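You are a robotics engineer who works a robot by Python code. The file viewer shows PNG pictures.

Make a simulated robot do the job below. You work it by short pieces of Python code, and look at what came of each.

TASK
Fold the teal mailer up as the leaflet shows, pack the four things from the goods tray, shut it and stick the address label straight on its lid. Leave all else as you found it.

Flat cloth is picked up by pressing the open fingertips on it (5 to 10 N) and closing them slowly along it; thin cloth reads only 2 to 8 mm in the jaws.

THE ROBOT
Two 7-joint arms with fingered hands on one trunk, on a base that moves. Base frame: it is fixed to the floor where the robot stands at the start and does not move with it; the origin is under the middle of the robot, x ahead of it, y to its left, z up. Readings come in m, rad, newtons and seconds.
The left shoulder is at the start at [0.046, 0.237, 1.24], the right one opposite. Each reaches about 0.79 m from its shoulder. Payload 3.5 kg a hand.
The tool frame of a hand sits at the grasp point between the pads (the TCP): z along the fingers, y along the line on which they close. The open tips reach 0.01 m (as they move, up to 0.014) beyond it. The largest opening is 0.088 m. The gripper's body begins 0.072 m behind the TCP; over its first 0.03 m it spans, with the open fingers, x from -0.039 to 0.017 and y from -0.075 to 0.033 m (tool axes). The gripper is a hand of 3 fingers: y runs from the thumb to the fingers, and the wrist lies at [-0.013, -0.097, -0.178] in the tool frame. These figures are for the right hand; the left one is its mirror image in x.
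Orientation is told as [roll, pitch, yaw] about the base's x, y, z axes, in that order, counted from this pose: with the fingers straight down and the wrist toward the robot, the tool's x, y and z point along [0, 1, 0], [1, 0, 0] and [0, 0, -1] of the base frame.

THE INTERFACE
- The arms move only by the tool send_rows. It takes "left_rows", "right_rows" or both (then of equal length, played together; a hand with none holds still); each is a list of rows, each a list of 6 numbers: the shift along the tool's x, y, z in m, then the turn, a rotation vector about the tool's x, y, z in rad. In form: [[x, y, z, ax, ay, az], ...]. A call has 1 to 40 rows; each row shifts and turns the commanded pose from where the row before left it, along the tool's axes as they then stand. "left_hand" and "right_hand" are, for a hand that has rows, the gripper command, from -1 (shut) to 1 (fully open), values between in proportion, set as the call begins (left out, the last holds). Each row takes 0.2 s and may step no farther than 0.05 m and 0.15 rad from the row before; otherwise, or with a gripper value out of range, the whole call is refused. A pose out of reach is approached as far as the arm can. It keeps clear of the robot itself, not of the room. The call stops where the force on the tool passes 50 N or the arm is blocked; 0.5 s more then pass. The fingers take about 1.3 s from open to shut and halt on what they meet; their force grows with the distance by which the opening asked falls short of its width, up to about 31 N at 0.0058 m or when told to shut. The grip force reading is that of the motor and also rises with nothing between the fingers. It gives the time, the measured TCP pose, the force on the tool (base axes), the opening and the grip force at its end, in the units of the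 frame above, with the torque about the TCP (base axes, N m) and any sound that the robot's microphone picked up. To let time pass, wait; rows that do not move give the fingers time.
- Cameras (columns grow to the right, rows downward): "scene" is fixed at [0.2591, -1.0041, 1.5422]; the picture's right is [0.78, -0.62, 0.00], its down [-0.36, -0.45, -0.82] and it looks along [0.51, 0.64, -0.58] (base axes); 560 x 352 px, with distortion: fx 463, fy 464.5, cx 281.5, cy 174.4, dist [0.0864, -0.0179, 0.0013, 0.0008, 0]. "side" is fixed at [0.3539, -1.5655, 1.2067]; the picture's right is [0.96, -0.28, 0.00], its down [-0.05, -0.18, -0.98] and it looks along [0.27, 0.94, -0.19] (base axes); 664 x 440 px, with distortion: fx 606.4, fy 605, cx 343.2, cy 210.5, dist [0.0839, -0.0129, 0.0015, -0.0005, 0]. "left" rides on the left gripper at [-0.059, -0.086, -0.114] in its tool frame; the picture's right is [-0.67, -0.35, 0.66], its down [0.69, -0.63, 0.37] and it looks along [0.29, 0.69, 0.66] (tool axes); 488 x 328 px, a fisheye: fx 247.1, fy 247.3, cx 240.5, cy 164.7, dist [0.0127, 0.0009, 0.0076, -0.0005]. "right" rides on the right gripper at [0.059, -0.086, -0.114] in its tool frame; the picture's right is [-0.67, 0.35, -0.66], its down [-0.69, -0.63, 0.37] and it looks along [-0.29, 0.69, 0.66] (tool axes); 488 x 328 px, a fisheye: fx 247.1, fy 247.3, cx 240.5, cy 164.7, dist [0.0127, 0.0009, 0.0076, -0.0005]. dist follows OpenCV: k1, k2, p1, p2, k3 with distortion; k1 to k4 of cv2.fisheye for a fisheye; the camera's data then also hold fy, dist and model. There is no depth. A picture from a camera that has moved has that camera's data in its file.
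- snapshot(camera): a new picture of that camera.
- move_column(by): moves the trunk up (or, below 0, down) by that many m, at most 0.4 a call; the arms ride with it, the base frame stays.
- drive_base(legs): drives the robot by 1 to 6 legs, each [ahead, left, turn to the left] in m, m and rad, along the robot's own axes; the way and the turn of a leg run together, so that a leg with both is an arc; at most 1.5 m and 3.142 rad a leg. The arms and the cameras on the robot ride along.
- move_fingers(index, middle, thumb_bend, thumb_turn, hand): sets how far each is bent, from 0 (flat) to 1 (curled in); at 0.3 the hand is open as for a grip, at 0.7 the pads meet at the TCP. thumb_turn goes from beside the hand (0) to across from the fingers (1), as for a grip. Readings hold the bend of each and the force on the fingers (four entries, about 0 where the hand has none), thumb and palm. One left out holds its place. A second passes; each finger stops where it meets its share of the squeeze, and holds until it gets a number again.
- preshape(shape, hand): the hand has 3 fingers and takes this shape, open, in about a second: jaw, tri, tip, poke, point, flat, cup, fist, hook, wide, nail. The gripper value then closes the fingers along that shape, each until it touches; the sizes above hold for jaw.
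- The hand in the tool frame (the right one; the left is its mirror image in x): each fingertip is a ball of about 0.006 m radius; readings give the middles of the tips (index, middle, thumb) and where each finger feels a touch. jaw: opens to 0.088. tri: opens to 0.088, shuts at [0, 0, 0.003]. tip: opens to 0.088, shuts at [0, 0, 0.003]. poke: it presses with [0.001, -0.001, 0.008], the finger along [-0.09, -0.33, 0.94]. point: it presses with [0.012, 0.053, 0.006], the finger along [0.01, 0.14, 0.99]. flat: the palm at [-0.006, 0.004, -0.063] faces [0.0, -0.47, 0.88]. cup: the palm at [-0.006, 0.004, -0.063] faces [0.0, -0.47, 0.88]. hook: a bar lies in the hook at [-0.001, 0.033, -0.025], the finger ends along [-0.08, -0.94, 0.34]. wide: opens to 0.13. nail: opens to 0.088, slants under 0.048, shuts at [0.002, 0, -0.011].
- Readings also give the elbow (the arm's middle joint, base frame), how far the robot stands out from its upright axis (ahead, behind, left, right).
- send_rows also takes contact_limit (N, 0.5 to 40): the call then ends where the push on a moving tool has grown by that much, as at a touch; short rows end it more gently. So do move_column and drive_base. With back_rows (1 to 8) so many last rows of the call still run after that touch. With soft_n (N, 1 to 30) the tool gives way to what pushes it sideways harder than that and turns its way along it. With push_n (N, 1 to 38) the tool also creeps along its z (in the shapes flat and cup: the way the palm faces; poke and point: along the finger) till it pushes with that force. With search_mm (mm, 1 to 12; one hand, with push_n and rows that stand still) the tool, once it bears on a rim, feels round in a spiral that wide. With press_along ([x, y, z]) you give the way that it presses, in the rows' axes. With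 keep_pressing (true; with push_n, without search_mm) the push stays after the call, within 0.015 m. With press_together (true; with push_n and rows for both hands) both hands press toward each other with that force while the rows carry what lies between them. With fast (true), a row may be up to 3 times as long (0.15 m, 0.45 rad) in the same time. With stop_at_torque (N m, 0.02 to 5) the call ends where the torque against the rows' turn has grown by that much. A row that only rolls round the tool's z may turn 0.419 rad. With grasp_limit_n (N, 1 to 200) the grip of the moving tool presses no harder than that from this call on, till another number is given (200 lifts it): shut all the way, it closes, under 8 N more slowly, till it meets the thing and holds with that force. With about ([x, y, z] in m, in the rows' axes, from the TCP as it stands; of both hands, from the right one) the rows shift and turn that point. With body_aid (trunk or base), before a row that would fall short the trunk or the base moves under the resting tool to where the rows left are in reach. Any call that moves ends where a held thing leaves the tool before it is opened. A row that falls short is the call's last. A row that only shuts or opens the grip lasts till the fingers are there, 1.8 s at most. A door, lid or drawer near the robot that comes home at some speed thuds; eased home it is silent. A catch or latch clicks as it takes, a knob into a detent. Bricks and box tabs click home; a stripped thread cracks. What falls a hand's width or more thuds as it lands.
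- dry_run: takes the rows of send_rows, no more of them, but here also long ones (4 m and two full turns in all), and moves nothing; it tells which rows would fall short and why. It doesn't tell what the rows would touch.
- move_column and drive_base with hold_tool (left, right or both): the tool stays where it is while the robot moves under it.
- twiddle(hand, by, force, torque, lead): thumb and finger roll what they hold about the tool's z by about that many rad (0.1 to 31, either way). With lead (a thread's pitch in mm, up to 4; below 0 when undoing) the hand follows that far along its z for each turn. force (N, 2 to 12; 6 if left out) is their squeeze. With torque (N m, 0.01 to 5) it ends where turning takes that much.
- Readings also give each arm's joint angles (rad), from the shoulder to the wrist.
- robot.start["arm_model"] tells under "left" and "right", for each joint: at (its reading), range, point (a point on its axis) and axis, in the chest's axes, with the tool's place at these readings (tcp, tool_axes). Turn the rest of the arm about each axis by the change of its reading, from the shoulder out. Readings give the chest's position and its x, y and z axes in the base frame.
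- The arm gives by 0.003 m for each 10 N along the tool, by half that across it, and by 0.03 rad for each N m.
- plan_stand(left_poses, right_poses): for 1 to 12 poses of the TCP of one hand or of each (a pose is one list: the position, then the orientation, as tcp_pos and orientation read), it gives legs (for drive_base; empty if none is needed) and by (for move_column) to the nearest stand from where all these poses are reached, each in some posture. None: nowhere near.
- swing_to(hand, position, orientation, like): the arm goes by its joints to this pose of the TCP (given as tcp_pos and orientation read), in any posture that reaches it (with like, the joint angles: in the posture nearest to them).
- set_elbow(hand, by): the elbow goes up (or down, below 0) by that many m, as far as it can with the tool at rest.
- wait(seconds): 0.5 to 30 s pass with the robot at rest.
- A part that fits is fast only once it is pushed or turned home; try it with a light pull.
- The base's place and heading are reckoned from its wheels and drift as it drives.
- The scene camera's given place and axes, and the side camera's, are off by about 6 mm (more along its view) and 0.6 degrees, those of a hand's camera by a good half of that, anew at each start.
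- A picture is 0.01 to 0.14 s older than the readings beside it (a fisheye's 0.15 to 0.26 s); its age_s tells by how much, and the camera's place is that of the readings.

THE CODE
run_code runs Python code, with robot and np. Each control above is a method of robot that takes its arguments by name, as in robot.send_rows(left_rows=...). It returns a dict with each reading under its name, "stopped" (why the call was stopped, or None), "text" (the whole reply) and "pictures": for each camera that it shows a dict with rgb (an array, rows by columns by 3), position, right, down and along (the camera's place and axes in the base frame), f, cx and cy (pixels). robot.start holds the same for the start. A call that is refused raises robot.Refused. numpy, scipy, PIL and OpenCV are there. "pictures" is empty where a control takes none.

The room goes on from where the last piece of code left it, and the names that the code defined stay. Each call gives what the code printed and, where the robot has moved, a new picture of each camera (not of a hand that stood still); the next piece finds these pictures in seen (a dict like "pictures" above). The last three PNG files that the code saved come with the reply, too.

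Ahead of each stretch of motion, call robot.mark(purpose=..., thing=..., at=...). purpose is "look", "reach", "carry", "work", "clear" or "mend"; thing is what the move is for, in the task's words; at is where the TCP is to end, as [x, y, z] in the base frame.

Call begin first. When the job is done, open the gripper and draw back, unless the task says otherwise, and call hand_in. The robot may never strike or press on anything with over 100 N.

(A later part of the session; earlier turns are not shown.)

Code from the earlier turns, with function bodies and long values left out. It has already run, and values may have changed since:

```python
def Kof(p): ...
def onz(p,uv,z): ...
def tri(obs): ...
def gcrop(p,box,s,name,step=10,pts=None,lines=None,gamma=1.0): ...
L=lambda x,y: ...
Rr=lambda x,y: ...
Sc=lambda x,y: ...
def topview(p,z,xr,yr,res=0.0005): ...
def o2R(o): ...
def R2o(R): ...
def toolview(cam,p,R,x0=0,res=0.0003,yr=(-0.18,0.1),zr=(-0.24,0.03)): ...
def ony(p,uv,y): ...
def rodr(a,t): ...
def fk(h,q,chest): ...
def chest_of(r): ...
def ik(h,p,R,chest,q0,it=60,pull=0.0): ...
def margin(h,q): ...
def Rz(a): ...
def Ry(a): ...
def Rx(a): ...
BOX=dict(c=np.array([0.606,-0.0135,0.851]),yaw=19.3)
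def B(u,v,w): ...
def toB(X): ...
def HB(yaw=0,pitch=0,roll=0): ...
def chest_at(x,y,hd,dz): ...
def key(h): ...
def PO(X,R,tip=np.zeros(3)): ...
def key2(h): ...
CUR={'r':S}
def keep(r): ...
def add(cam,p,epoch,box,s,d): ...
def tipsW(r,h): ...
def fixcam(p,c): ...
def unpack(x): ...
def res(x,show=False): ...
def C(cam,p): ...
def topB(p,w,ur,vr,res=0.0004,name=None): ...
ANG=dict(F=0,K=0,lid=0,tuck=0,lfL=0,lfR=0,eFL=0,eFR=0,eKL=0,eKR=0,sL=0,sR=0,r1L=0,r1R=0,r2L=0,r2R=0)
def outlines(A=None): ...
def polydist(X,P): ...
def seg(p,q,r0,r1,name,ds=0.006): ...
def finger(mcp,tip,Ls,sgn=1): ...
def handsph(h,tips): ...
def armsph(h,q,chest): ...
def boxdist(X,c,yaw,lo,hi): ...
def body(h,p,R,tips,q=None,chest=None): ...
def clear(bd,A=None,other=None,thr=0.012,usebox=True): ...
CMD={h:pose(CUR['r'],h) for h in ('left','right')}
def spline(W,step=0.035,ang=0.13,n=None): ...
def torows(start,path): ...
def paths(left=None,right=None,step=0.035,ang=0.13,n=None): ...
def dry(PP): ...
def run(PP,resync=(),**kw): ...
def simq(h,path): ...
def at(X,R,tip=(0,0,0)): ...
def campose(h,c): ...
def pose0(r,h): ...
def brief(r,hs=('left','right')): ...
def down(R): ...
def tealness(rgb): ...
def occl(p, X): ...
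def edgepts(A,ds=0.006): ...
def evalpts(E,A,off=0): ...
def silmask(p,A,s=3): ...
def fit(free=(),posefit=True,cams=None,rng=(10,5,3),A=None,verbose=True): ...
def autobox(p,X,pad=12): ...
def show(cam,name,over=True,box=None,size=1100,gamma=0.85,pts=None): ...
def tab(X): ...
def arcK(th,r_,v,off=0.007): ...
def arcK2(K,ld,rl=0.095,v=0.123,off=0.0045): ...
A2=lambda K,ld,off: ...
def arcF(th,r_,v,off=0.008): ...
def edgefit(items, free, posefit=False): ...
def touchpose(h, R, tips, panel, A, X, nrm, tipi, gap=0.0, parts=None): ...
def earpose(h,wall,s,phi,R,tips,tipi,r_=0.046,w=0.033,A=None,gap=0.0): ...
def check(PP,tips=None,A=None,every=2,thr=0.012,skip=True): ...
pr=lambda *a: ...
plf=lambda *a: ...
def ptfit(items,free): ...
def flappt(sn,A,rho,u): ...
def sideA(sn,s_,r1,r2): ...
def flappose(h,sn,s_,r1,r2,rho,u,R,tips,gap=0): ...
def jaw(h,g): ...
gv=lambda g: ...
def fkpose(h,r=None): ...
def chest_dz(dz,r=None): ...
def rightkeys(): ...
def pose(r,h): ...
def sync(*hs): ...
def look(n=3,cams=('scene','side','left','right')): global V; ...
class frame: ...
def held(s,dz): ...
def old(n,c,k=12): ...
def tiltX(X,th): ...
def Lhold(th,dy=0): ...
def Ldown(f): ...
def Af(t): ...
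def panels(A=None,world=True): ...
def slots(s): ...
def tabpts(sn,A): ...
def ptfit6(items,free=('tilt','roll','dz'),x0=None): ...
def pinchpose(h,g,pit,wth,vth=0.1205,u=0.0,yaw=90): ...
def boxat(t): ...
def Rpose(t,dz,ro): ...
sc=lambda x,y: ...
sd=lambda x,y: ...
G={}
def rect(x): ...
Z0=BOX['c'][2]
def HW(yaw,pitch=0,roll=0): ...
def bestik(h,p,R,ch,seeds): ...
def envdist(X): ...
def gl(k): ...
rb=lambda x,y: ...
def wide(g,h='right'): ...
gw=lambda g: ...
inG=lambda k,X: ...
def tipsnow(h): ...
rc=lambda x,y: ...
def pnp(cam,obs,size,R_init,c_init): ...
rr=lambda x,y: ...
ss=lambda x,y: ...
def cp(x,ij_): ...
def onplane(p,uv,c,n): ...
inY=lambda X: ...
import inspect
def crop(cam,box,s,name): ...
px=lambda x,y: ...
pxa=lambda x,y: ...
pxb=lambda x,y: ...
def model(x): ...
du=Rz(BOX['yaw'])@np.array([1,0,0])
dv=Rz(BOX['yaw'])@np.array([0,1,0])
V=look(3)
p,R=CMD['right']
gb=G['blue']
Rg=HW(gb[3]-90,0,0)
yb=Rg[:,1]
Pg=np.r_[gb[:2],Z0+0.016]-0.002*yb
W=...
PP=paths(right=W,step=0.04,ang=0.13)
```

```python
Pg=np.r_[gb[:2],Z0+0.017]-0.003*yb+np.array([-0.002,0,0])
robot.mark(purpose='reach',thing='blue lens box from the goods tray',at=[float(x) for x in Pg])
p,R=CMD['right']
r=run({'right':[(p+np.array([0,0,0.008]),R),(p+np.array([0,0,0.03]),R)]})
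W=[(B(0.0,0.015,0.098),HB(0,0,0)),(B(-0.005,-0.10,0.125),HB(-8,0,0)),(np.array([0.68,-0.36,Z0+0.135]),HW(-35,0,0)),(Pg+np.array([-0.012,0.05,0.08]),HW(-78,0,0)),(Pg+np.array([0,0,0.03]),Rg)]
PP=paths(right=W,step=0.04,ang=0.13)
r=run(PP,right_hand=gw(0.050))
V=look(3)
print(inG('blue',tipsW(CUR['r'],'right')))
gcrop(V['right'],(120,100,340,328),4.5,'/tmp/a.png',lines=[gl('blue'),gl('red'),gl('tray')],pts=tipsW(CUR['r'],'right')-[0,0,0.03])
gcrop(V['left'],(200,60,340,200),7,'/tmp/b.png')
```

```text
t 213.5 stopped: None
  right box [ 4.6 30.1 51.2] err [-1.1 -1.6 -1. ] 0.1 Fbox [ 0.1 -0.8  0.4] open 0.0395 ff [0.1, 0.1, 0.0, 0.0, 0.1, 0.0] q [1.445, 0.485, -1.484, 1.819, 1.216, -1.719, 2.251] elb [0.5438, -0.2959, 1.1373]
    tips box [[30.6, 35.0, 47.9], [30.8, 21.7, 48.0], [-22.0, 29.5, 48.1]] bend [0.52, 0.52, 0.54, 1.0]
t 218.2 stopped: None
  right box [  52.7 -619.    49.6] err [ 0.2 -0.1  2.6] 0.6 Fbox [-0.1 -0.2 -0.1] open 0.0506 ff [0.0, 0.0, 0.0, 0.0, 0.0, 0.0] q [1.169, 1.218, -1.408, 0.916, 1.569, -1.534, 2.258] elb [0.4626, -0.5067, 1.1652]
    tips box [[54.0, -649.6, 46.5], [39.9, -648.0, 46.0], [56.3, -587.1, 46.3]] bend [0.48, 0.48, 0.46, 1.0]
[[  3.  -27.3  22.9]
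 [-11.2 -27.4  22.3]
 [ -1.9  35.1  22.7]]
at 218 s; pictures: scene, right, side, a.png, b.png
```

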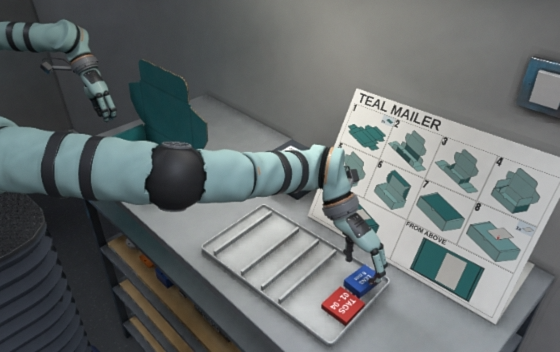

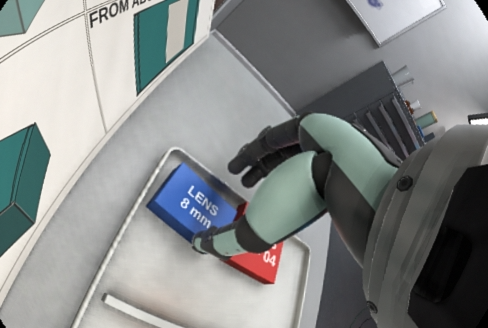

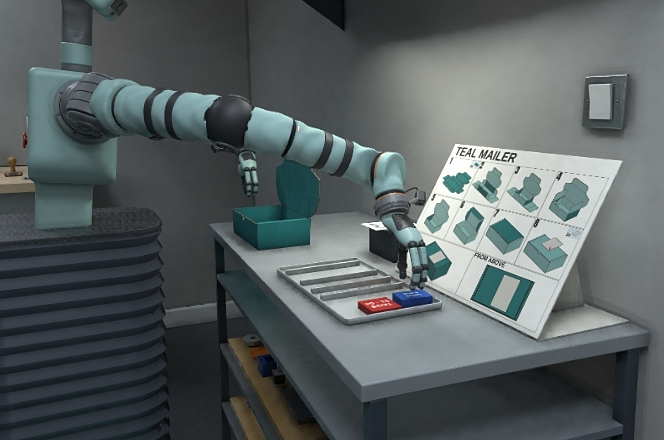

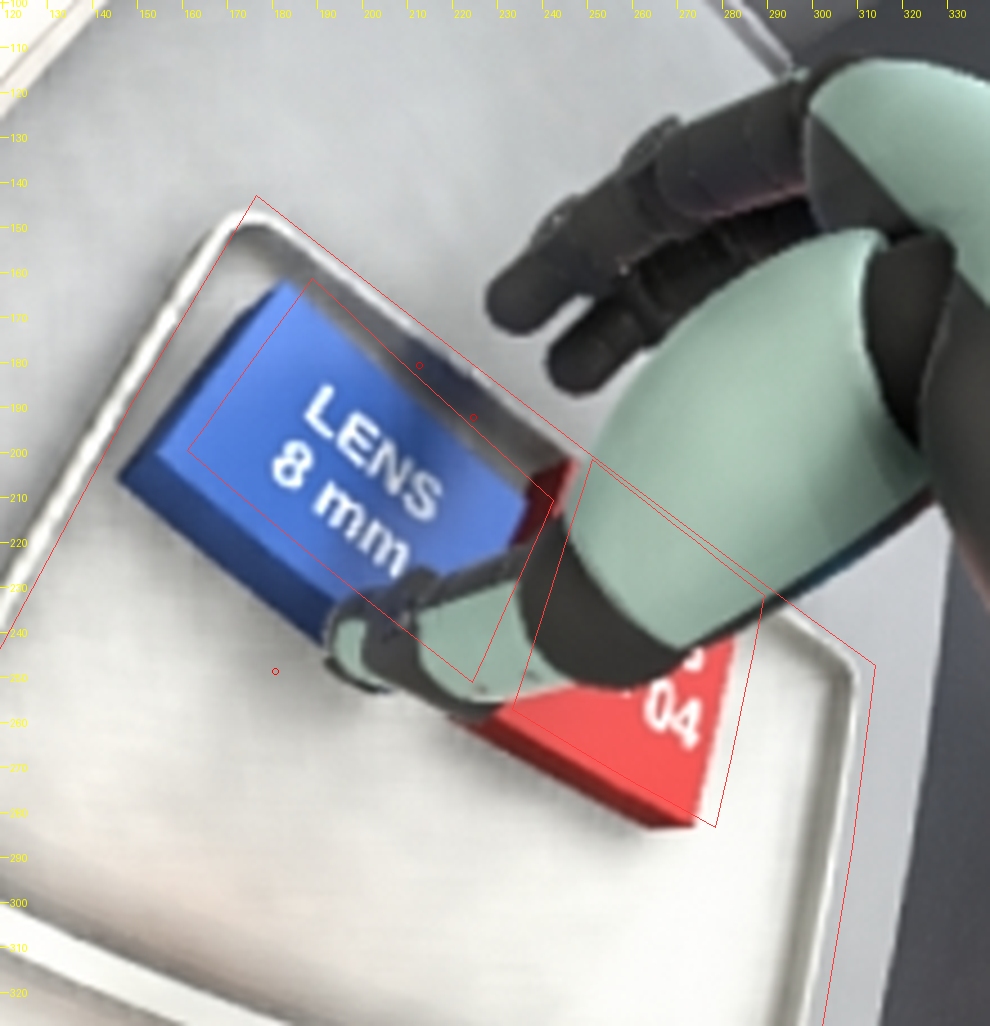

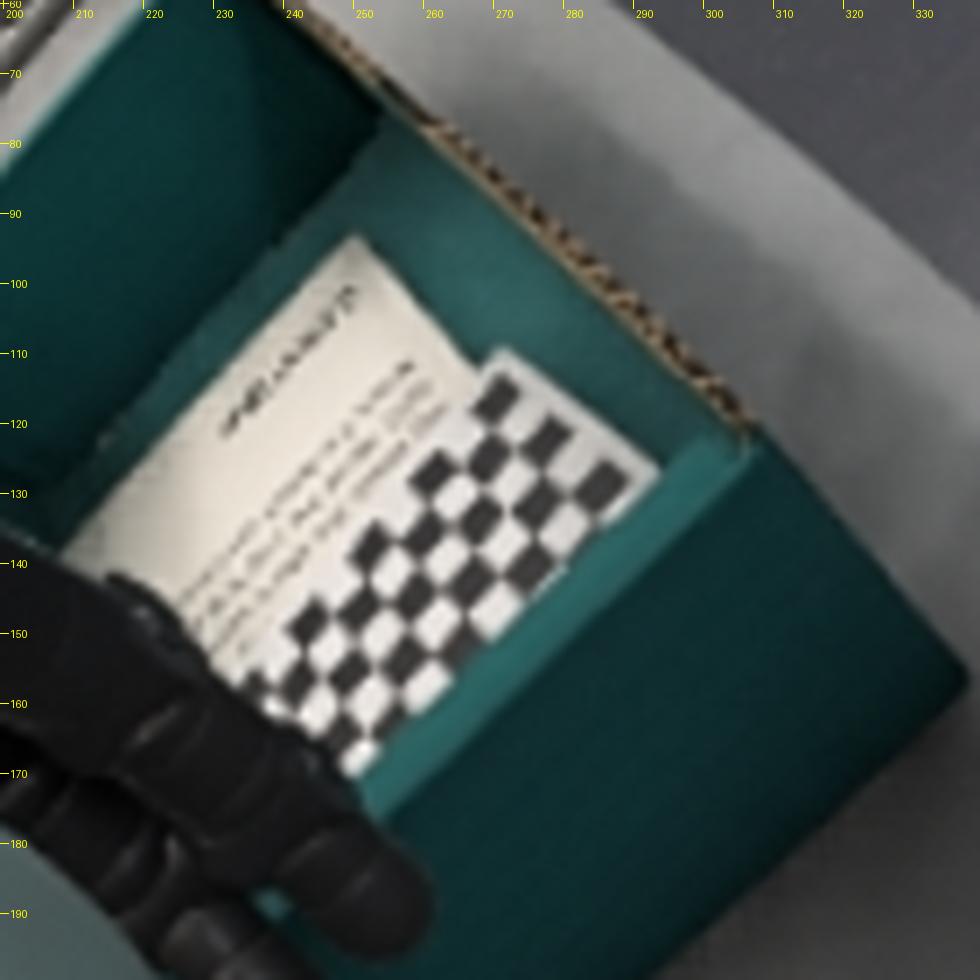

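```python
pc=lambda x,y:np.array([x/4.5+120-.5,y/4.5+100-.5])
for h in (0.019,0.021,0.0235):
    print(h,[inG('blue',onz(V['right'],pc(*q),Z0+h)).ravel().tolist() for q in ((286,281),(155,453),(524,503))])
print('bottom',inG('blue',onz(V['right'],pc(120,478),Z0+0.003)))
print('rim inner/outer',[inG('blue',onz(V['right'],pc(*q),Z0+0.013)).ravel().tolist() for q in ((420,348),(428,336),(520,420),(530,410))])
for h in (0.014,0.016,0.018):
    print('red',h,[inG('red',onz(V['right'],pc(*q),Z0+h)).ravel().tolist() for q in ((694,824),(575,460),(735,635),(490,712))])
```

```text
0.019 [[31.8, -18.9, -4.7], [32.2, 20.9, -4.7], [-26.6, -18.1, -4.7]]
0.021 [[32.2, -17.3, -2.7], [32.5, 21.9, -2.7], [-25.5, -16.6, -2.7]]
0.0235 [[32.6, -15.4, -0.2], [32.9, 23.1, -0.2], [-24.1, -14.7, -0.2]]
bottom [[ 31.9  20.5 -20.7]]
rim inner/outer [[3.5, -33.2, -10.7], [3.4, -36.7, -10.7], [-21.5, -37.1, -10.7], [-22.5, -40.7, -10.7]]
red 0.014 [[-25.6, 27.0, -4.0], [28.9, -27.6, -4.0], [-25.2, -16.8, -4.0], [29.2, 28.0, -4.0]]
red 0.016 [[-23.6, 27.9, -2.0], [30.2, -26.0, -2.0], [-23.2, -15.3, -2.0], [30.5, 28.9, -2.0]]
red 0.018 [[-21.5, 28.8, -0.0], [31.6, -24.4, -0.0], [-21.1, -13.8, -0.0], [31.8, 29.7, -0.0]]
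at 218 s; pictures: none, as the robot has not moved
```

```python
G['blue'][:3]+=Rz(gb[3])@np.array([0.0028,0.0012,-0.004]); G['red'][:3]+=Rz(G['red'][3])@np.array([0.0018,0.0,-0.004])
p,R=CMD['right']; sh=Rz(gb[3])@np.array([0.0045,0.001,0])
r=run({'right':[(p+sh*0.7+[0,0,-0.011],R),(p+sh+[0,0,-0.021],R)]})
r=run({'right':[(p+sh+[0,0,-z],R) for z in (0.026,0.030,0.0335)]},contact_limit=2.5)
print(inG('blue',tipsW(r,'right')))
if not r['stopped']:
    r=keep(robot.send_rows(right_rows=[[0]*6]*3,right_hand=-1,grasp_limit_n=12)); brief(r,('right',)); print(inG('blue',tipsW(r,'right')))
```

```text
t 219.1 stopped: None
  right box [  56.4 -618.8   27.7] err [-0.7 -0.4  1.7] 0.5 Fbox [-0.6  0.3  0. ] open 0.0506 ff [0.0, 0.0, 0.1, 0.0, 0.0, 0.0] q [1.143, 1.155, -1.407, 0.829, 1.545, -1.484, 2.225] elb [0.4721, -0.5008, 1.1522]
    tips box [[57.7, -649.4, 24.7], [43.6, -647.8, 24.2], [59.9, -586.9, 24.5]] bend [0.48, 0.48, 0.46, 1.0]
t 220.9 stopped: None
  right box [  54.5 -621.4   15.5] err [-2.6 -3.   2. ] 0.5 Fbox [-0.2  0.6  1.1] open 0.051 ff [0.1, 1.2, 0.1, 0.1, 0.1, 0.1] q [1.155, 1.154, -1.471, 0.826, 1.566, -1.44, 2.227] elb [0.4729, -0.4943, 1.1465]
    tips box [[55.8, -652.0, 12.5], [41.7, -650.4, 11.9], [58.1, -589.5, 12.3]] bend [0.48, 0.48, 0.45, 1.0]
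  > right_touch: [-, [-0.0089, 0.0403, 0.0024], -]
[[  2.3 -30.7  -7.2]
 [-11.9 -30.7  -7.7]
 [ -2.7  31.7  -7.4]]
t 222.5 stopped: None
  right box [  55.  -621.1   15. ] err [-2.1 -2.7  1.5] 0.5 Fbox [-0.2  0.3 -0.1] open 0.0324 ff [7.1, 4.7, 0.2, 0.0, 11.6, 0.0] q [1.155, 1.152, -1.47, 0.824, 1.566, -1.44, 2.225] elb [0.4729, -0.4943, 1.1465]
    tips box [[56.9, -644.2, 12.4], [43.6, -641.7, 11.4], [57.9, -596.4, 12.6]] bend [0.55, 0.55, 0.54, 1.0]
  > right_touch: [[0.0044, 0.0183, 0.0036], [-0.0092, 0.0188, 0.0041], [0.0003, -0.0213, 0.003]]
[[  2.5 -22.8  -7.3]
 [-11.  -21.9  -8.3]
 [ -2.   24.8  -7.1]]
at 223 s; pictures: scene, right, side
```

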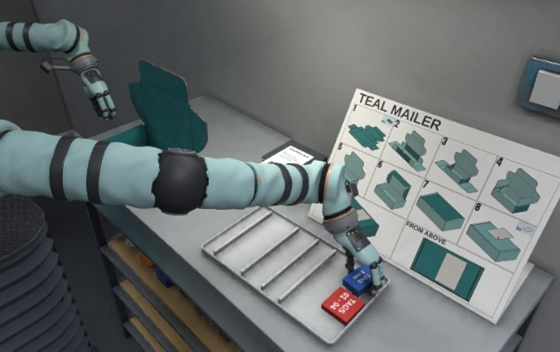

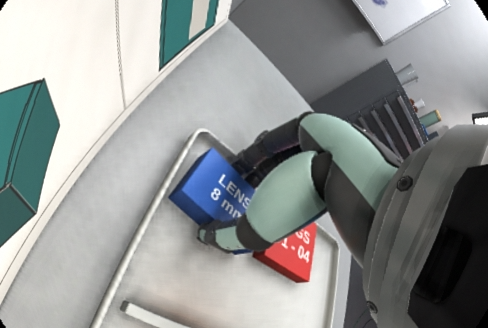

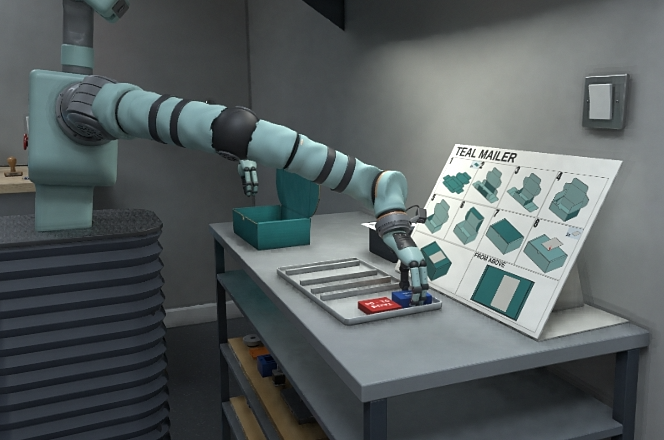

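```python
INTRAY=['red']
p,R=CMD['right']
Rp=HB(0,0,0); Pp=B(*(np.array([0.006,-0.044,0.0215])-np.array([0,-0.001,-0.001])))
W=[(p+np.array([0,0,0.025]),R),(p+np.array([-0.015,0.05,0.085]),HW(-76,0,0)),(np.array([0.675,-0.36,Z0+0.135]),HW(-33,0,0)),(B(0.0,-0.14,0.122),HB(-6,0,0)),(B(0.005,-0.055,0.095),Rp),(Pp+np.array([0,0,0.04]),Rp)]
PP=paths(right=W,step=0.038,ang=0.13)
PP['right']=[(p+np.array([0,0,0.006]),R)]+PP['right']+[(Pp+np.array([0,0,z]),Rp) for z in (0.02,0.008)]
for q in PP['right']: print((np.array(toB(q[0]))*1000).round(0))
check(PP,every=1); dry(PP)
blueK=np.array([[0.002+a*0.0295,-0.0015+b*0.0195,c] for a in(-1,0,1) for b in (-1,1) for c in (0.012,-0.005)])
for i,q in enumerate(PP['right']):
    X=blueK@q[1].T+q[0]; d={k:round(float(polydist(X,P).min())*1000) for k,P in panels().items() if polydist(X,P).min()<0.025}
    if d: print(i,d)
```

```text
[  57. -618.   20.]
[  57. -616.   49.]
[  54. -593.   81.]
[  49. -562.  100.]
[  44. -531.  110.]
[  38. -497.  119.]
[  31. -460.  126.]
[  24. -421.  131.]
[  18. -383.  134.]
[  13. -346.  135.]
[   9. -310.  134.]
[   6. -273.  133.]
[   3. -236.  131.]
[   1. -199.  128.]
[  -0. -163.  124.]
[   1. -126.  120.]
[  3. -86. 111.]
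[  5. -56.  96.]
[  6. -43.  62.]
[  6. -43.  42.]
[  6. -43.  30.]
0 right m0.77 e0.000 middle2~rim:5 middle3~rim:5 index3~rim:6 middle3~tray:7 index2~rim:8 index3~tray:8 thumb2~tray:8 middle3~table:10 index3~table:11 thumb2~table:11
1 right m0.78 e0.000 
2 right m0.73 e0.000 
3 right m0.69 e0.000 
4 right m0.69 e0.000 
5 right m0.69 e0.000 
6 right m0.69 e0.000 
7 right m0.58 e0.000 
8 right m0.48 e0.000 
9 right m0.40 e0.000 
10 right m0.35 e0.000 
11 right m0.31 e0.000 
12 right m0.29 e0.000 
13 right m0.28 e0.000 
14 right m0.30 e0.000 
15 right m0.33 e0.000 
16 right m0.40 e0.000 
17 right m0.47 e0.000 
18 right m0.53 e0.000 
19 right m0.56 e0.000 
20 right m0.58 e0.000 
every row is in reach
right fingertips at the last pose, as now bent (base frame): [[0.64, -0.05, 0.868], [0.642, -0.064, 0.867], [0.594, -0.063, 0.867]]
17 {'r1R': 25, 'r2R': 25}
20 {'base': 17}
at 223 s; pictures: scene, side
```

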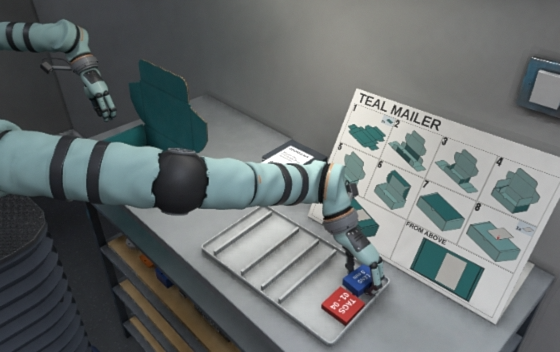

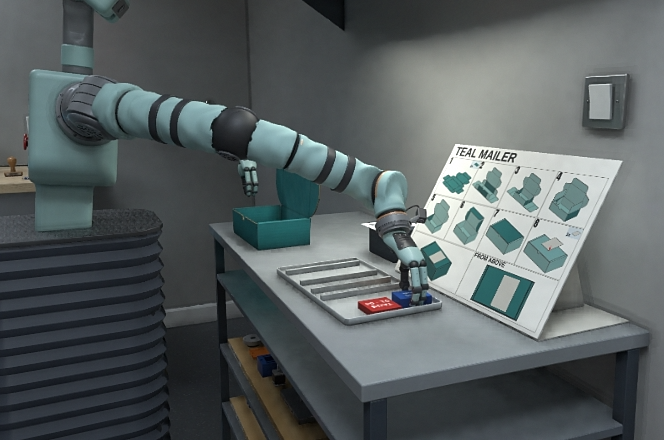

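```python
robot.mark(purpose='carry',thing='blue lens box into the mailer',at=[float(x) for x in Pp])
PP['right'].insert(1,(p+np.array([0,0,0.017]),R))
r=run(PP)
if not r['stopped'] and r['right_opening']>0.028:
    r=run({'right':[(Pp+np.array([0,0,z]),Rp) for z in (0.004,0.001,-0.001,-0.003)]},contact_limit=2)
```

```text
t 228.1 stopped: None
  right box [  3.9 -45.9  28.7] err [-2.1 -2.9 -1.8] 0.5 Fbox [ 0.5 -0.4 -0.7] open 0.0329 ff [7.5, 4.7, 0.0, 0.0, 12.1, 0.0] q [1.332, 0.688, -1.492, 1.958, 1.1, -1.665, 2.213] elb [0.5339, -0.3619, 1.1257]
    tips box [[26.6, -41.3, 26.1], [25.7, -54.9, 25.1], [-20.8, -44.6, 25.8]] bend [0.55, 0.55, 0.55, 1.0]
  > right_touch: [[0.0056, 0.019, 0.0031], [-0.0087, 0.0191, 0.0038], [0.0008, -0.0209, 0.0031]]
t 229.7 stopped: stopped in row 4 (right hand): the force on the tool changed by as much as was asked; the commanded pose now lies on the row's line, as far along as the tool got
  right box [  5.2 -45.3  18.2] err [0. 0. 0.] 0.0 Fbox [-0.   0.5  2.1] open 0.0337 ff [7.1, 4.5, 0.0, 0.0, 11.8, 0.1] q [1.311, 0.675, -1.499, 1.934, 1.066, -1.646, 2.203] elb [0.5337, -0.3604, 1.118]
    tips box [[28.0, -40.6, 15.6], [27.2, -55.3, 15.9], [-19.4, -45.1, 16.3]] bend [0.55, 0.55, 0.55, 1.0]
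  > right_touch: [[0.0053, 0.0196, 0.0025], [-0.0097, 0.018, 0.0029], [-0.0001, -0.0207, 0.0019]]
at 230 s; pictures: scene, right, side
```

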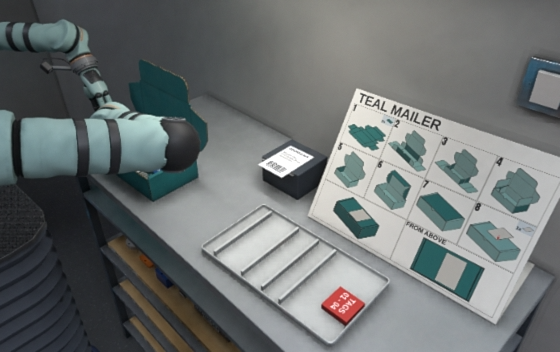

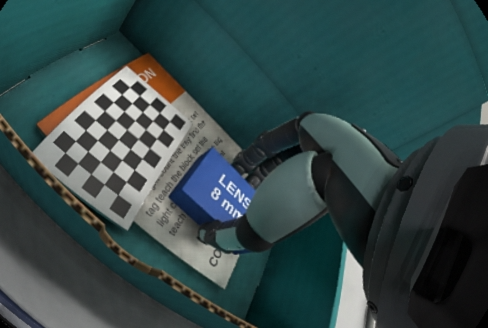

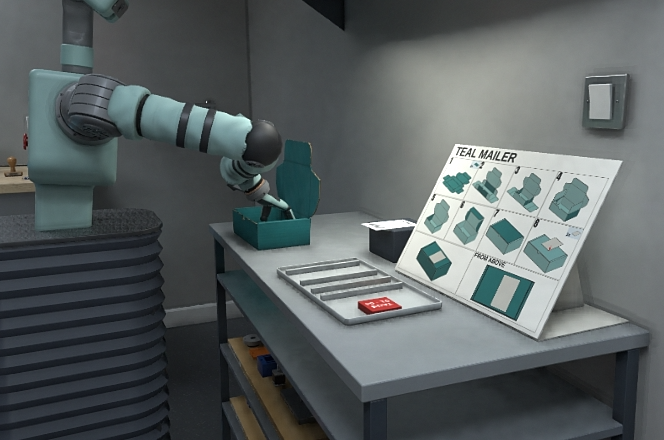

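```python
p,R=CMD['right']; gr=G['red']; print(gr)
Rg=HW(gr[3],0,0); Pg=np.r_[gr[:2],Z0+0.0125]+Rg@np.array([0.002,0,0])
W=[(p+np.array([0,0,0.035]),R),(B(0.002,-0.056,0.097),HB(0,0,0)),(B(-0.003,-0.15,0.115),HB(0,0,0)),(np.array([0.672,-0.42,Z0+0.105]),HW(8,0,0)),(Pg+np.array([-0.003,0.04,0.062]),Rg),(Pg+np.array([0,0,0.026]),Rg)]
PP=paths(right=W,step=0.042,ang=0.13)
print(len(PP['right'])); check(PP,tips={'right':wide(0.070)},every=1); dry(PP)
check({'right':PP['right']+[(Pg,Rg)]},tips={'right':wide(0.070)},every=100)
check({'right':[(p,R)]},tips={'right':wide(0.070)})
```

```text
[ 6.92593810e-01 -6.37346810e-01  8.54740830e-01  7.53946474e+00
  5.54548768e-02  5.45464432e-02 -4.94815199e-03]
16
0 right m0.53 e0.000 middle1~lid:9 middle2~lid:9 middle3~lid:10 middle2~K:11 middle3~K:11
1 right m0.45 e0.000 
2 right m0.37 e0.000 
3 right m0.30 e0.000 
4 right m0.27 e0.000 
5 right m0.27 e0.000 
6 right m0.30 e0.000 
7 right m0.34 e0.000 
8 right m0.41 e0.000 
9 right m0.49 e0.000 
10 right m0.58 e0.000 
11 right m0.70 e0.000 
12 right m0.78 e0.000 
13 right m0.80 e0.000 
14 right m0.57 e0.000 
15 right m0.42 e0.000 
every row is in reach
right fingertips at the last pose, as now bent (base frame): [[0.715, -0.627, 0.878], [0.717, -0.642, 0.878], [0.669, -0.638, 0.878]]
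0 right m0.53 e0.000 middle1~lid:9 middle2~lid:9 middle3~lid:10 middle2~K:11 middle3~K:11
16 right m0.46 e0.000 middle3~tray:0 index3~tray:1 thumb2~tray:2 middle3~table:3 index3~table:4 thumb2~table:5 index3~red:7 middle3~red:7 thumb2~red:7
0 right m0.59 e0.000 middle2~K:6 middle3~K:6 middle1~K:7 middle3~base:7 index3~base:8 thumb2~base:8 index2~K:9 index3~K:9 middle3~table:9 index3~table:10 thumb2~table:10 middle1~lid:12 middle2~lid:12
at 230 s; pictures: scene, side
```

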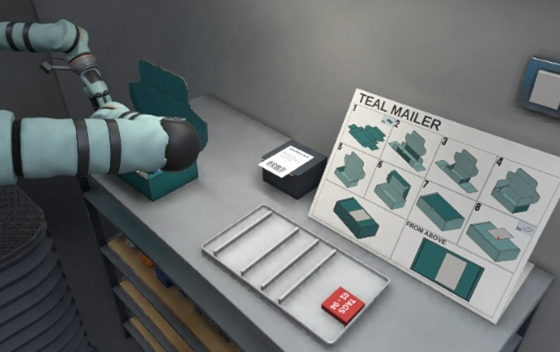

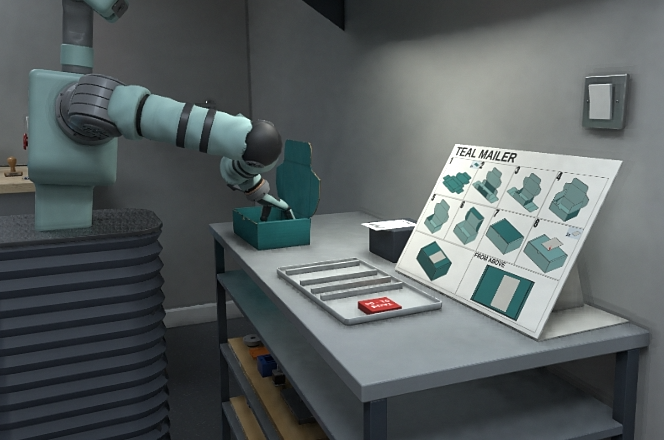

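```python
robot.mark(purpose='clear',thing='blue lens box',at=[float(x) for x in p+np.array([0,0,0.04])])
r=run({'right':[(p,R)]*4+[(p+np.array([0,0,z]),R) for z in (0.008,0.022,0.042)]},right_hand=gw(0.056))
robot.mark(purpose='reach',thing='red tags box from the goods tray',at=[float(x) for x in Pg])
PP=paths(right=W[1:],step=0.042,ang=0.13)
r=run(PP,right_hand=gw(0.071))
V=look(3)
print(inG('red',tipsW(CUR['r'],'right')))
gcrop(V['right'],(120,100,340,328),4.5,'/tmp/a.png',lines=[gl('red'),gl('tray')],pts=tipsW(CUR['r'],'right')-[0,0,0.026])
gcrop(V['left'],(180,60,340,200),6,'/tmp/b.png')
```

```text
t 232.6 stopped: None
  right box [  5.8 -46.1  59.5] err [ 0.6 -0.9 -0.7] 0.1 Fbox [ 0.4  0.4 -0.2] open 0.0566 ff [0.0, 0.0, 0.0, 0.0, 0.1, 0.1] q [1.379, 0.717, -1.45, 1.998, 1.187, -1.712, 2.213] elb [0.5361, -0.3681, 1.1403]
    tips box [[39.5, -41.3, 56.6], [39.9, -55.1, 57.2], [-28.9, -46.0, 56.1]] bend [0.45, 0.45, 0.44, 0.99]
t 236.7 stopped: None
  right box [ -10.5 -624.1   40.2] err [1.7 1.7 1.7] 0.4 Fbox [-0.2  0.5  0. ] open 0.072 ff [0.0, 0.1, 0.0, 0.0, 0.1, 0.1] q [0.794, 1.642, -1.307, 1.208, 2.573, -0.513, -0.576] elb [0.3547, -0.5826, 1.2019]
    tips box [[30.2, -619.8, 35.7], [31.0, -634.2, 37.6], [-52.9, -623.0, 37.6]] bend [0.38, 0.38, 0.37, 0.98]
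[[ 42.2   9.   21.7]
 [ 43.4  -5.4  23.5]
 [-40.7   3.7  23.6]]
at 237 s; pictures: scene, right, side, a.png, b.png
```

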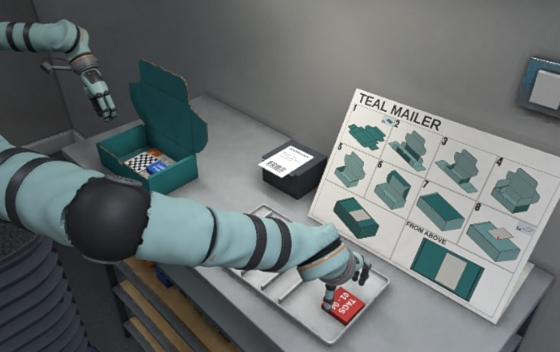

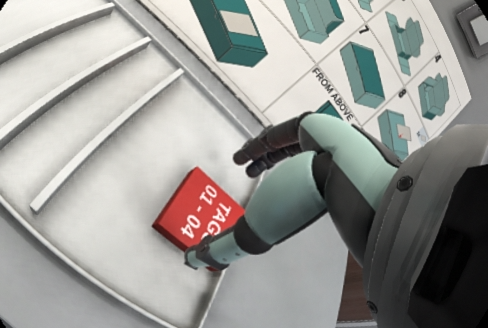

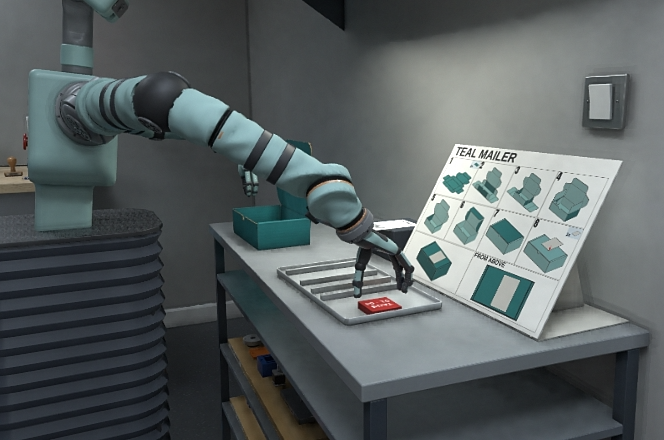

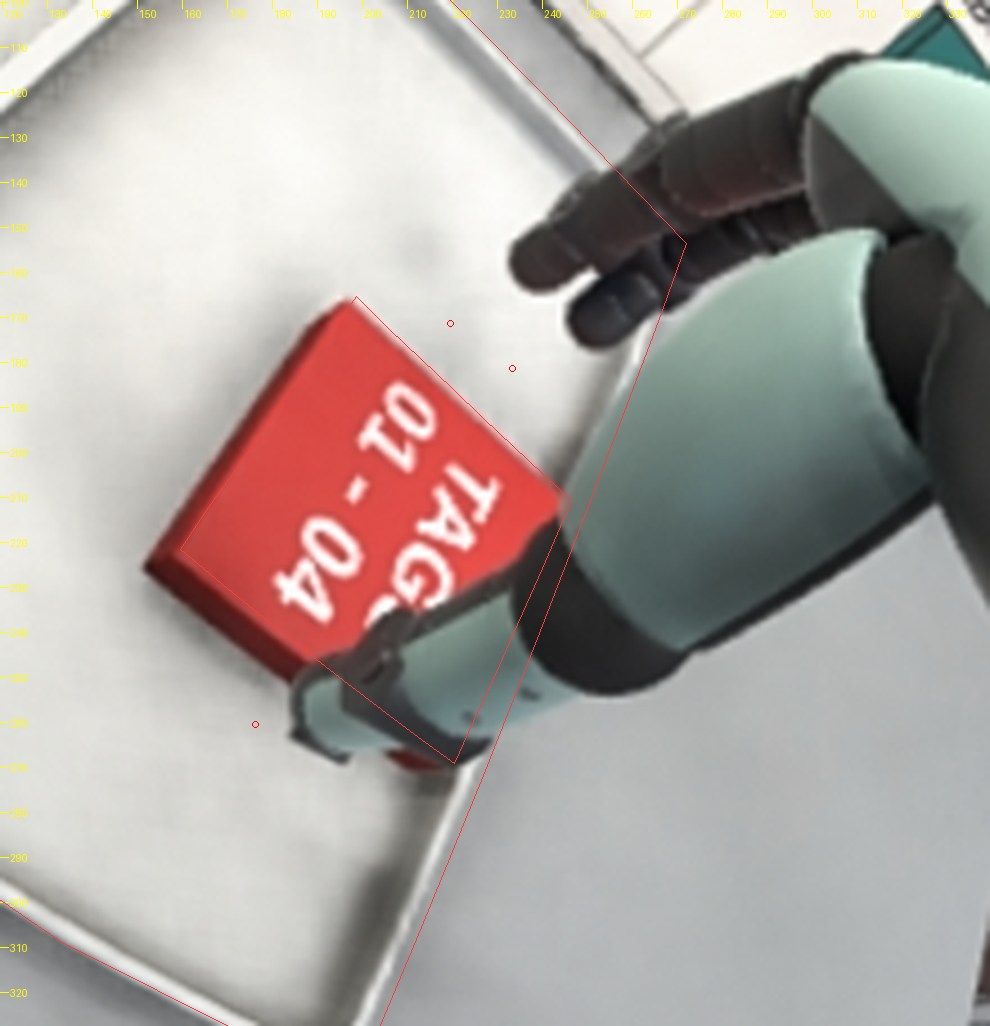

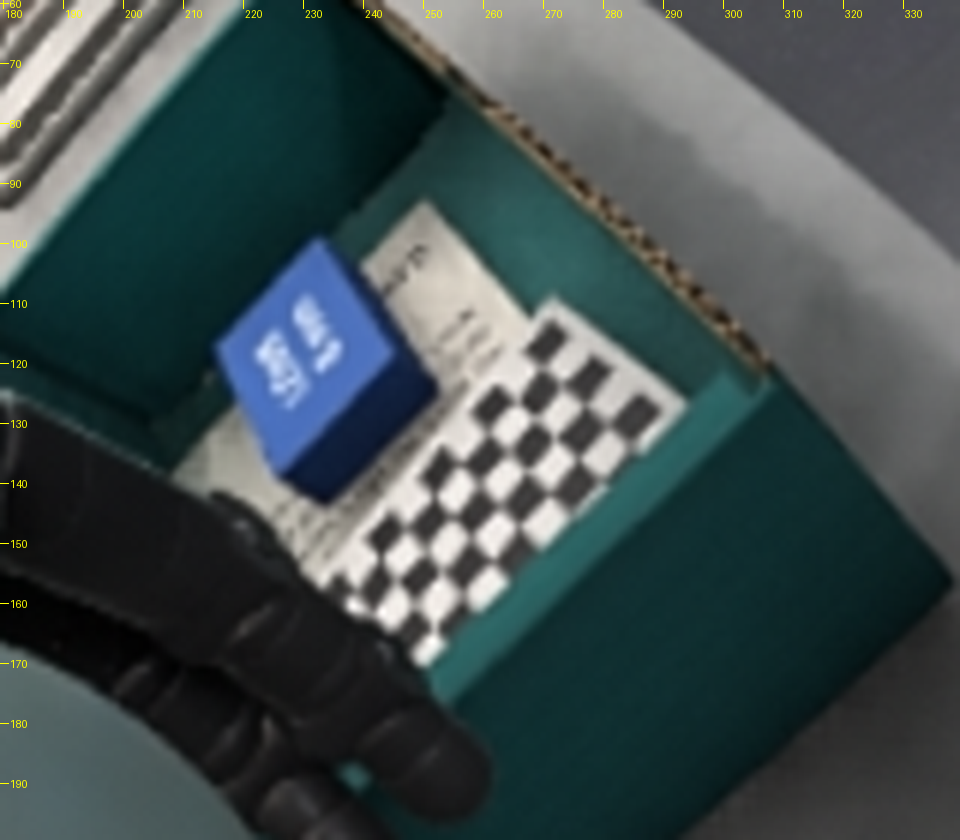

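```python
p,R=CMD['right']; sh=Rz(gr[3])@np.array([-0.001,-0.001,0])
r=run({'right':[(p+sh*0.7+[0,0,-0.010],R),(p+sh+[0,0,-0.019],R)]})
r=run({'right':[(p+sh+[0,0,-z],R) for z in (0.023,0.0255,0.027)]},contact_limit=1.5)
print(inG('red',tipsW(r,'right')))
tz=tipsW(r,'right')[:,2].max()-Z0
if tz<0.0125:
    r=keep(robot.send_rows(right_rows=[[0]*6]*3,right_hand=-1,grasp_limit_n=12)); brief(r,('right',)); print(inG('red',tipsW(r,'right')))
```

```text
t 237.6 stopped: None
  right box [ -11.3 -625.1   20. ] err [1.9 1.6 0.5] 0.3 Fbox [ 0.5  0.  -0.6] open 0.072 ff [0.0, 0.0, 0.0, 0.1, 0.0, 0.1] q [0.716, 1.599, -1.229, 1.169, 2.562, -0.506, -0.599] elb [0.3568, -0.5842, 1.1819]
    tips box [[29.4, -621.0, 15.6], [30.1, -635.4, 17.5], [-53.7, -624.0, 17.5]] bend [0.38, 0.38, 0.37, 0.98]
t 238.9 stopped: stopped in row 3 (right hand): the force on the tool changed by as much as was asked; the commanded pose now lies on the row's line, as far along as the tool got
  right box [ -10.1 -624.9   12.2] err [0. 0. 0.] 0.0 Fbox [-0.4  0.3  0.1] open 0.0722 ff [0.1, 0.5, 0.0, 0.0, 0.0, 0.0] q [0.66, 1.567, -1.155, 1.145, 2.524, -0.513, -0.59] elb [0.3588, -0.5818, 1.1757]
    tips box [[30.6, -620.6, 7.9], [31.4, -635.1, 9.7], [-52.5, -623.9, 9.5]] bend [0.38, 0.38, 0.37, 0.98]
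  > right_touch: [-, [-0.0071, 0.0431, 0.0101], -]
[[ 42.7   8.2  -6.2]
 [ 43.8  -6.2  -4.3]
 [-40.3   2.8  -4.5]]
t 241.5 stopped: None
  right box [ -12.4 -626.1   11.8] err [-2.3 -1.2 -0.4] 0.2 Fbox [ 0.1 -0.6  0.4] open 0.0505 ff [7.1, 4.9, 0.0, 0.0, 11.4, 0.1] q [0.654, 1.571, -1.154, 1.148, 2.527, -0.511, -0.592] elb [0.3568, -0.5829, 1.1774]
    tips box [[18.1, -621.8, 8.3], [18.0, -636.4, 8.9], [-45.0, -625.9, 8.6]] bend [0.47, 0.47, 0.47, 1.0]
  > right_touch: [[0.005, 0.0264, 0.0026], [-0.0093, 0.0278, 0.0038], [0.0004, -0.0294, 0.0035]]
[[ 30.2   6.7  -5.7]
 [ 30.5  -7.9  -5.2]
 [-32.8   1.   -5.5]]
at 242 s; pictures: scene, right, side
```

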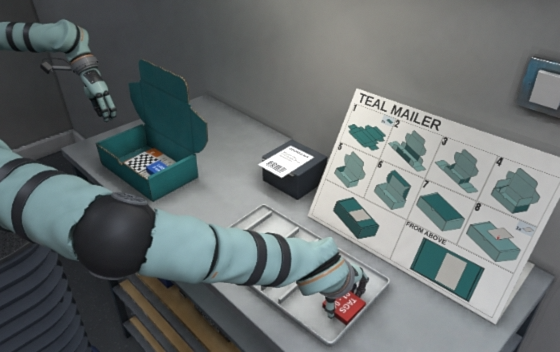

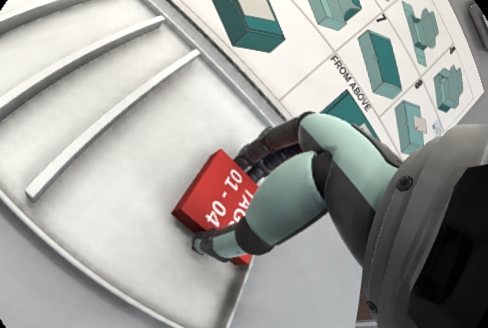

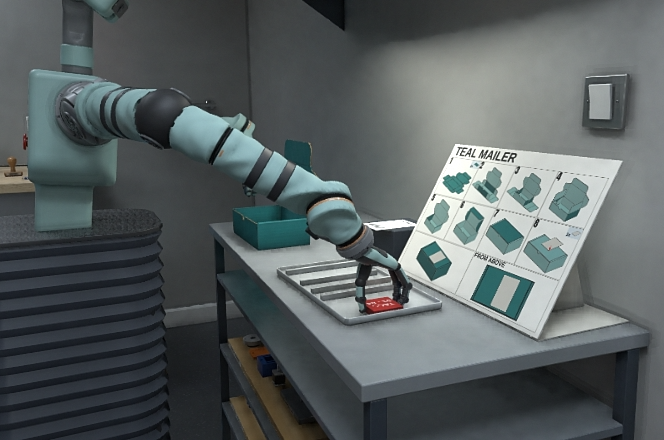

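```python
INTRAY=[]
p,R=CMD['right']
Rp=HB(0,0,0); Pp=B(*(np.array([0.001,0.034,0.0205])-np.array([-0.0008,-0.0015,-0.001])))
W=[(p+np.array([0,0.002,0.025]),R),(p+np.array([-0.004,0.05,0.07]),R),(np.array([0.672,-0.40,Z0+0.108]),HW(8,0,0)),(B(-0.004,-0.13,0.116),Rp),(B(-0.001,0.015,0.100),Rp),(Pp+np.array([0,0,0.042]),Rp)]
PP=paths(right=W,step=0.038,ang=0.13)
PP['right']=[(p+np.array([0,0,0.005]),R),(p+np.array([0,0.001,0.016]),R)]+PP['right']+[(Pp+np.array([0,0,z]),Rp) for z in (0.021,0.008)]
Q=simq('right',PP['right'])
for q,qq in zip(PP['right'],Q): print((np.array(toB(q[0]))*1000).round(0),qq[0].round(2))
check(PP,every=2); dry(PP)
```

```text
[ -10. -625.   17.] [ 0.63  1.56 -1.08  1.14  2.46 -0.54 -0.54]
[ -10. -624.   28.] [ 0.6   1.57 -1.02  1.16  2.41 -0.56 -0.48]
[  -9. -620.   47.] [ 0.59  1.62 -0.98  1.22  2.36 -0.58 -0.4 ]
[  -7. -591.   74.] [ 0.64  1.71 -1.02  1.39  2.21 -0.55 -0.19]
[  -5. -560.   87.] [ 0.7   1.75 -1.06  1.53  2.02 -0.53  0.04]
[  -3. -526.   94.] [ 0.75  1.78 -1.08  1.66  1.81 -0.54  0.3 ]
[  -0. -490.   99.] [ 0.79  1.78 -1.08  1.77  1.6  -0.58  0.56]
[   2. -452.  104.] [ 0.82  1.76 -1.06  1.88  1.45 -0.67  0.8 ]
[   4. -414.  107.] [ 0.85  1.72 -1.04  1.97  1.34 -0.78  1.  ]
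[   5. -378.  109.] [ 0.88  1.66 -1.03  2.04  1.28 -0.9   1.16]
[   5. -342.  110.] [ 0.91  1.6  -1.01  2.1   1.24 -1.03  1.3 ]
[   3. -305.  112.] [ 0.95  1.52 -1.01  2.16  1.23 -1.17  1.43]
[   2. -269.  113.] [ 0.99  1.42 -1.02  2.2   1.23 -1.31  1.56]
[  -0. -233.  115.] [ 1.04  1.32 -1.04  2.22  1.24 -1.45  1.68]
[  -2. -196.  115.] [ 1.1   1.21 -1.07  2.23  1.25 -1.58  1.8 ]
[  -4. -160.  116.] [ 1.15  1.09 -1.11  2.22  1.28 -1.7   1.91]
[  -4. -124.  116.] [ 1.21  0.98 -1.14  2.19  1.31 -1.8   2.01]
[ -4. -84. 115.] [ 1.27  0.85 -1.19  2.14  1.33 -1.88  2.11]
[ -4. -44. 111.] [ 1.32  0.72 -1.23  2.06  1.35 -1.93  2.19]
[ -3.  -8. 106.] [ 1.36  0.6  -1.26  1.98  1.35 -1.95  2.24]
[-1. 18. 98.] [ 1.38  0.51 -1.29  1.89  1.33 -1.95  2.25]
[ 2. 35. 64.] [ 1.33  0.43 -1.32  1.8   1.23 -1.89  2.22]
[ 2. 36. 42.] [ 1.29  0.42 -1.34  1.77  1.16 -1.86  2.2 ]
[ 2. 36. 29.] [ 1.26  0.41 -1.34  1.75  1.12 -1.84  2.18]
0 right m0.40 e0.000 index3~tray:5 middle3~tray:5 thumb2~tray:5 index3~table:8 middle3~table:8 thumb2~table:8
2 right m0.51 e0.000 
4 right m0.81 e0.000 
6 right m0.74 e0.000 
8 right m0.55 e0.000 
10 right m0.41 e0.000 
12 right m0.31 e0.000 
14 right m0.28 e0.000 
16 right m0.32 e0.000 
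18 right m0.45 e0.000 
20 right m0.62 e0.000 
22 right m0.74 e0.000 
23 right m0.76 e0.000 
every row is in reach
right fingertips at the last pose, as now bent (base frame): [[0.632, 0.029, 0.866], [0.634, 0.014, 0.866], [0.571, 0.014, 0.866]]
at 242 s; pictures: scene, side
```

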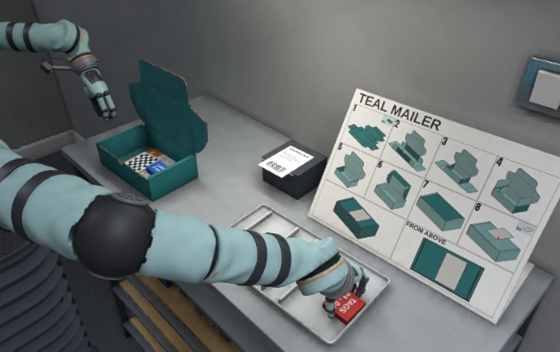

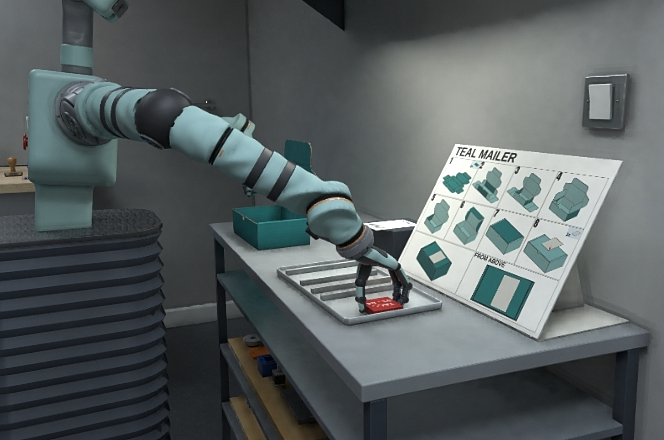

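```python
robot.mark(purpose='carry',thing='red tags box into the mailer',at=[float(x) for x in Pp])
r=run(PP)
if not r['stopped'] and r['right_opening']>0.045:
    r=run({'right':[(Pp+np.array([0,0,z]),Rp) for z in (0.004,0.001,-0.001,-0.003)]},contact_limit=1.5)
```

```text
t 247.4 stopped: None
  right box [ 2.3 33.6 28.3] err [ 0.5 -1.9 -1.2] 0.2 Fbox [ 0.   0.1 -0.1] open 0.0499 ff [6.9, 4.4, 0.0, 0.1, 11.2, 0.1] q [1.389, 0.442, -1.48, 1.782, 1.173, -1.752, 2.274] elb [0.5373, -0.2874, 1.1124]
    tips box [[32.7, 38.6, 24.6], [33.0, 24.0, 25.3], [-30.3, 33.0, 25.2]] bend [0.47, 0.47, 0.47, 1.0]
  > right_touch: [[0.0048, 0.0287, 0.003], [-0.0099, 0.0274, 0.0031], [0.0004, -0.0285, 0.0032]]
t 248.7 stopped: stopped in row 4 (right hand): the force on the tool changed by as much as was asked; the commanded pose now lies on the row's line, as far along as the tool got
  right box [ 1.6 34.5 20.8] err [0. 0. 0.] 0.0 Fbox [-0.9  0.2  0.7] open 0.0498 ff [7.0, 4.5, 0.0, 0.0, 11.4, 0.1] q [1.375, 0.433, -1.487, 1.77, 1.152, -1.742, 2.272] elb [0.537, -0.2882, 1.1103]
    tips box [[32.0, 39.4, 17.2], [32.7, 24.7, 17.6], [-30.6, 34.1, 18.9]] bend [0.48, 0.47, 0.47, 1.0]
  > right_touch: [[0.0054, 0.0269, 0.003], [-0.0089, 0.0271, 0.0029], [-0.0004, -0.029, 0.0033]]
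at 249 s; pictures: scene, right, side
```

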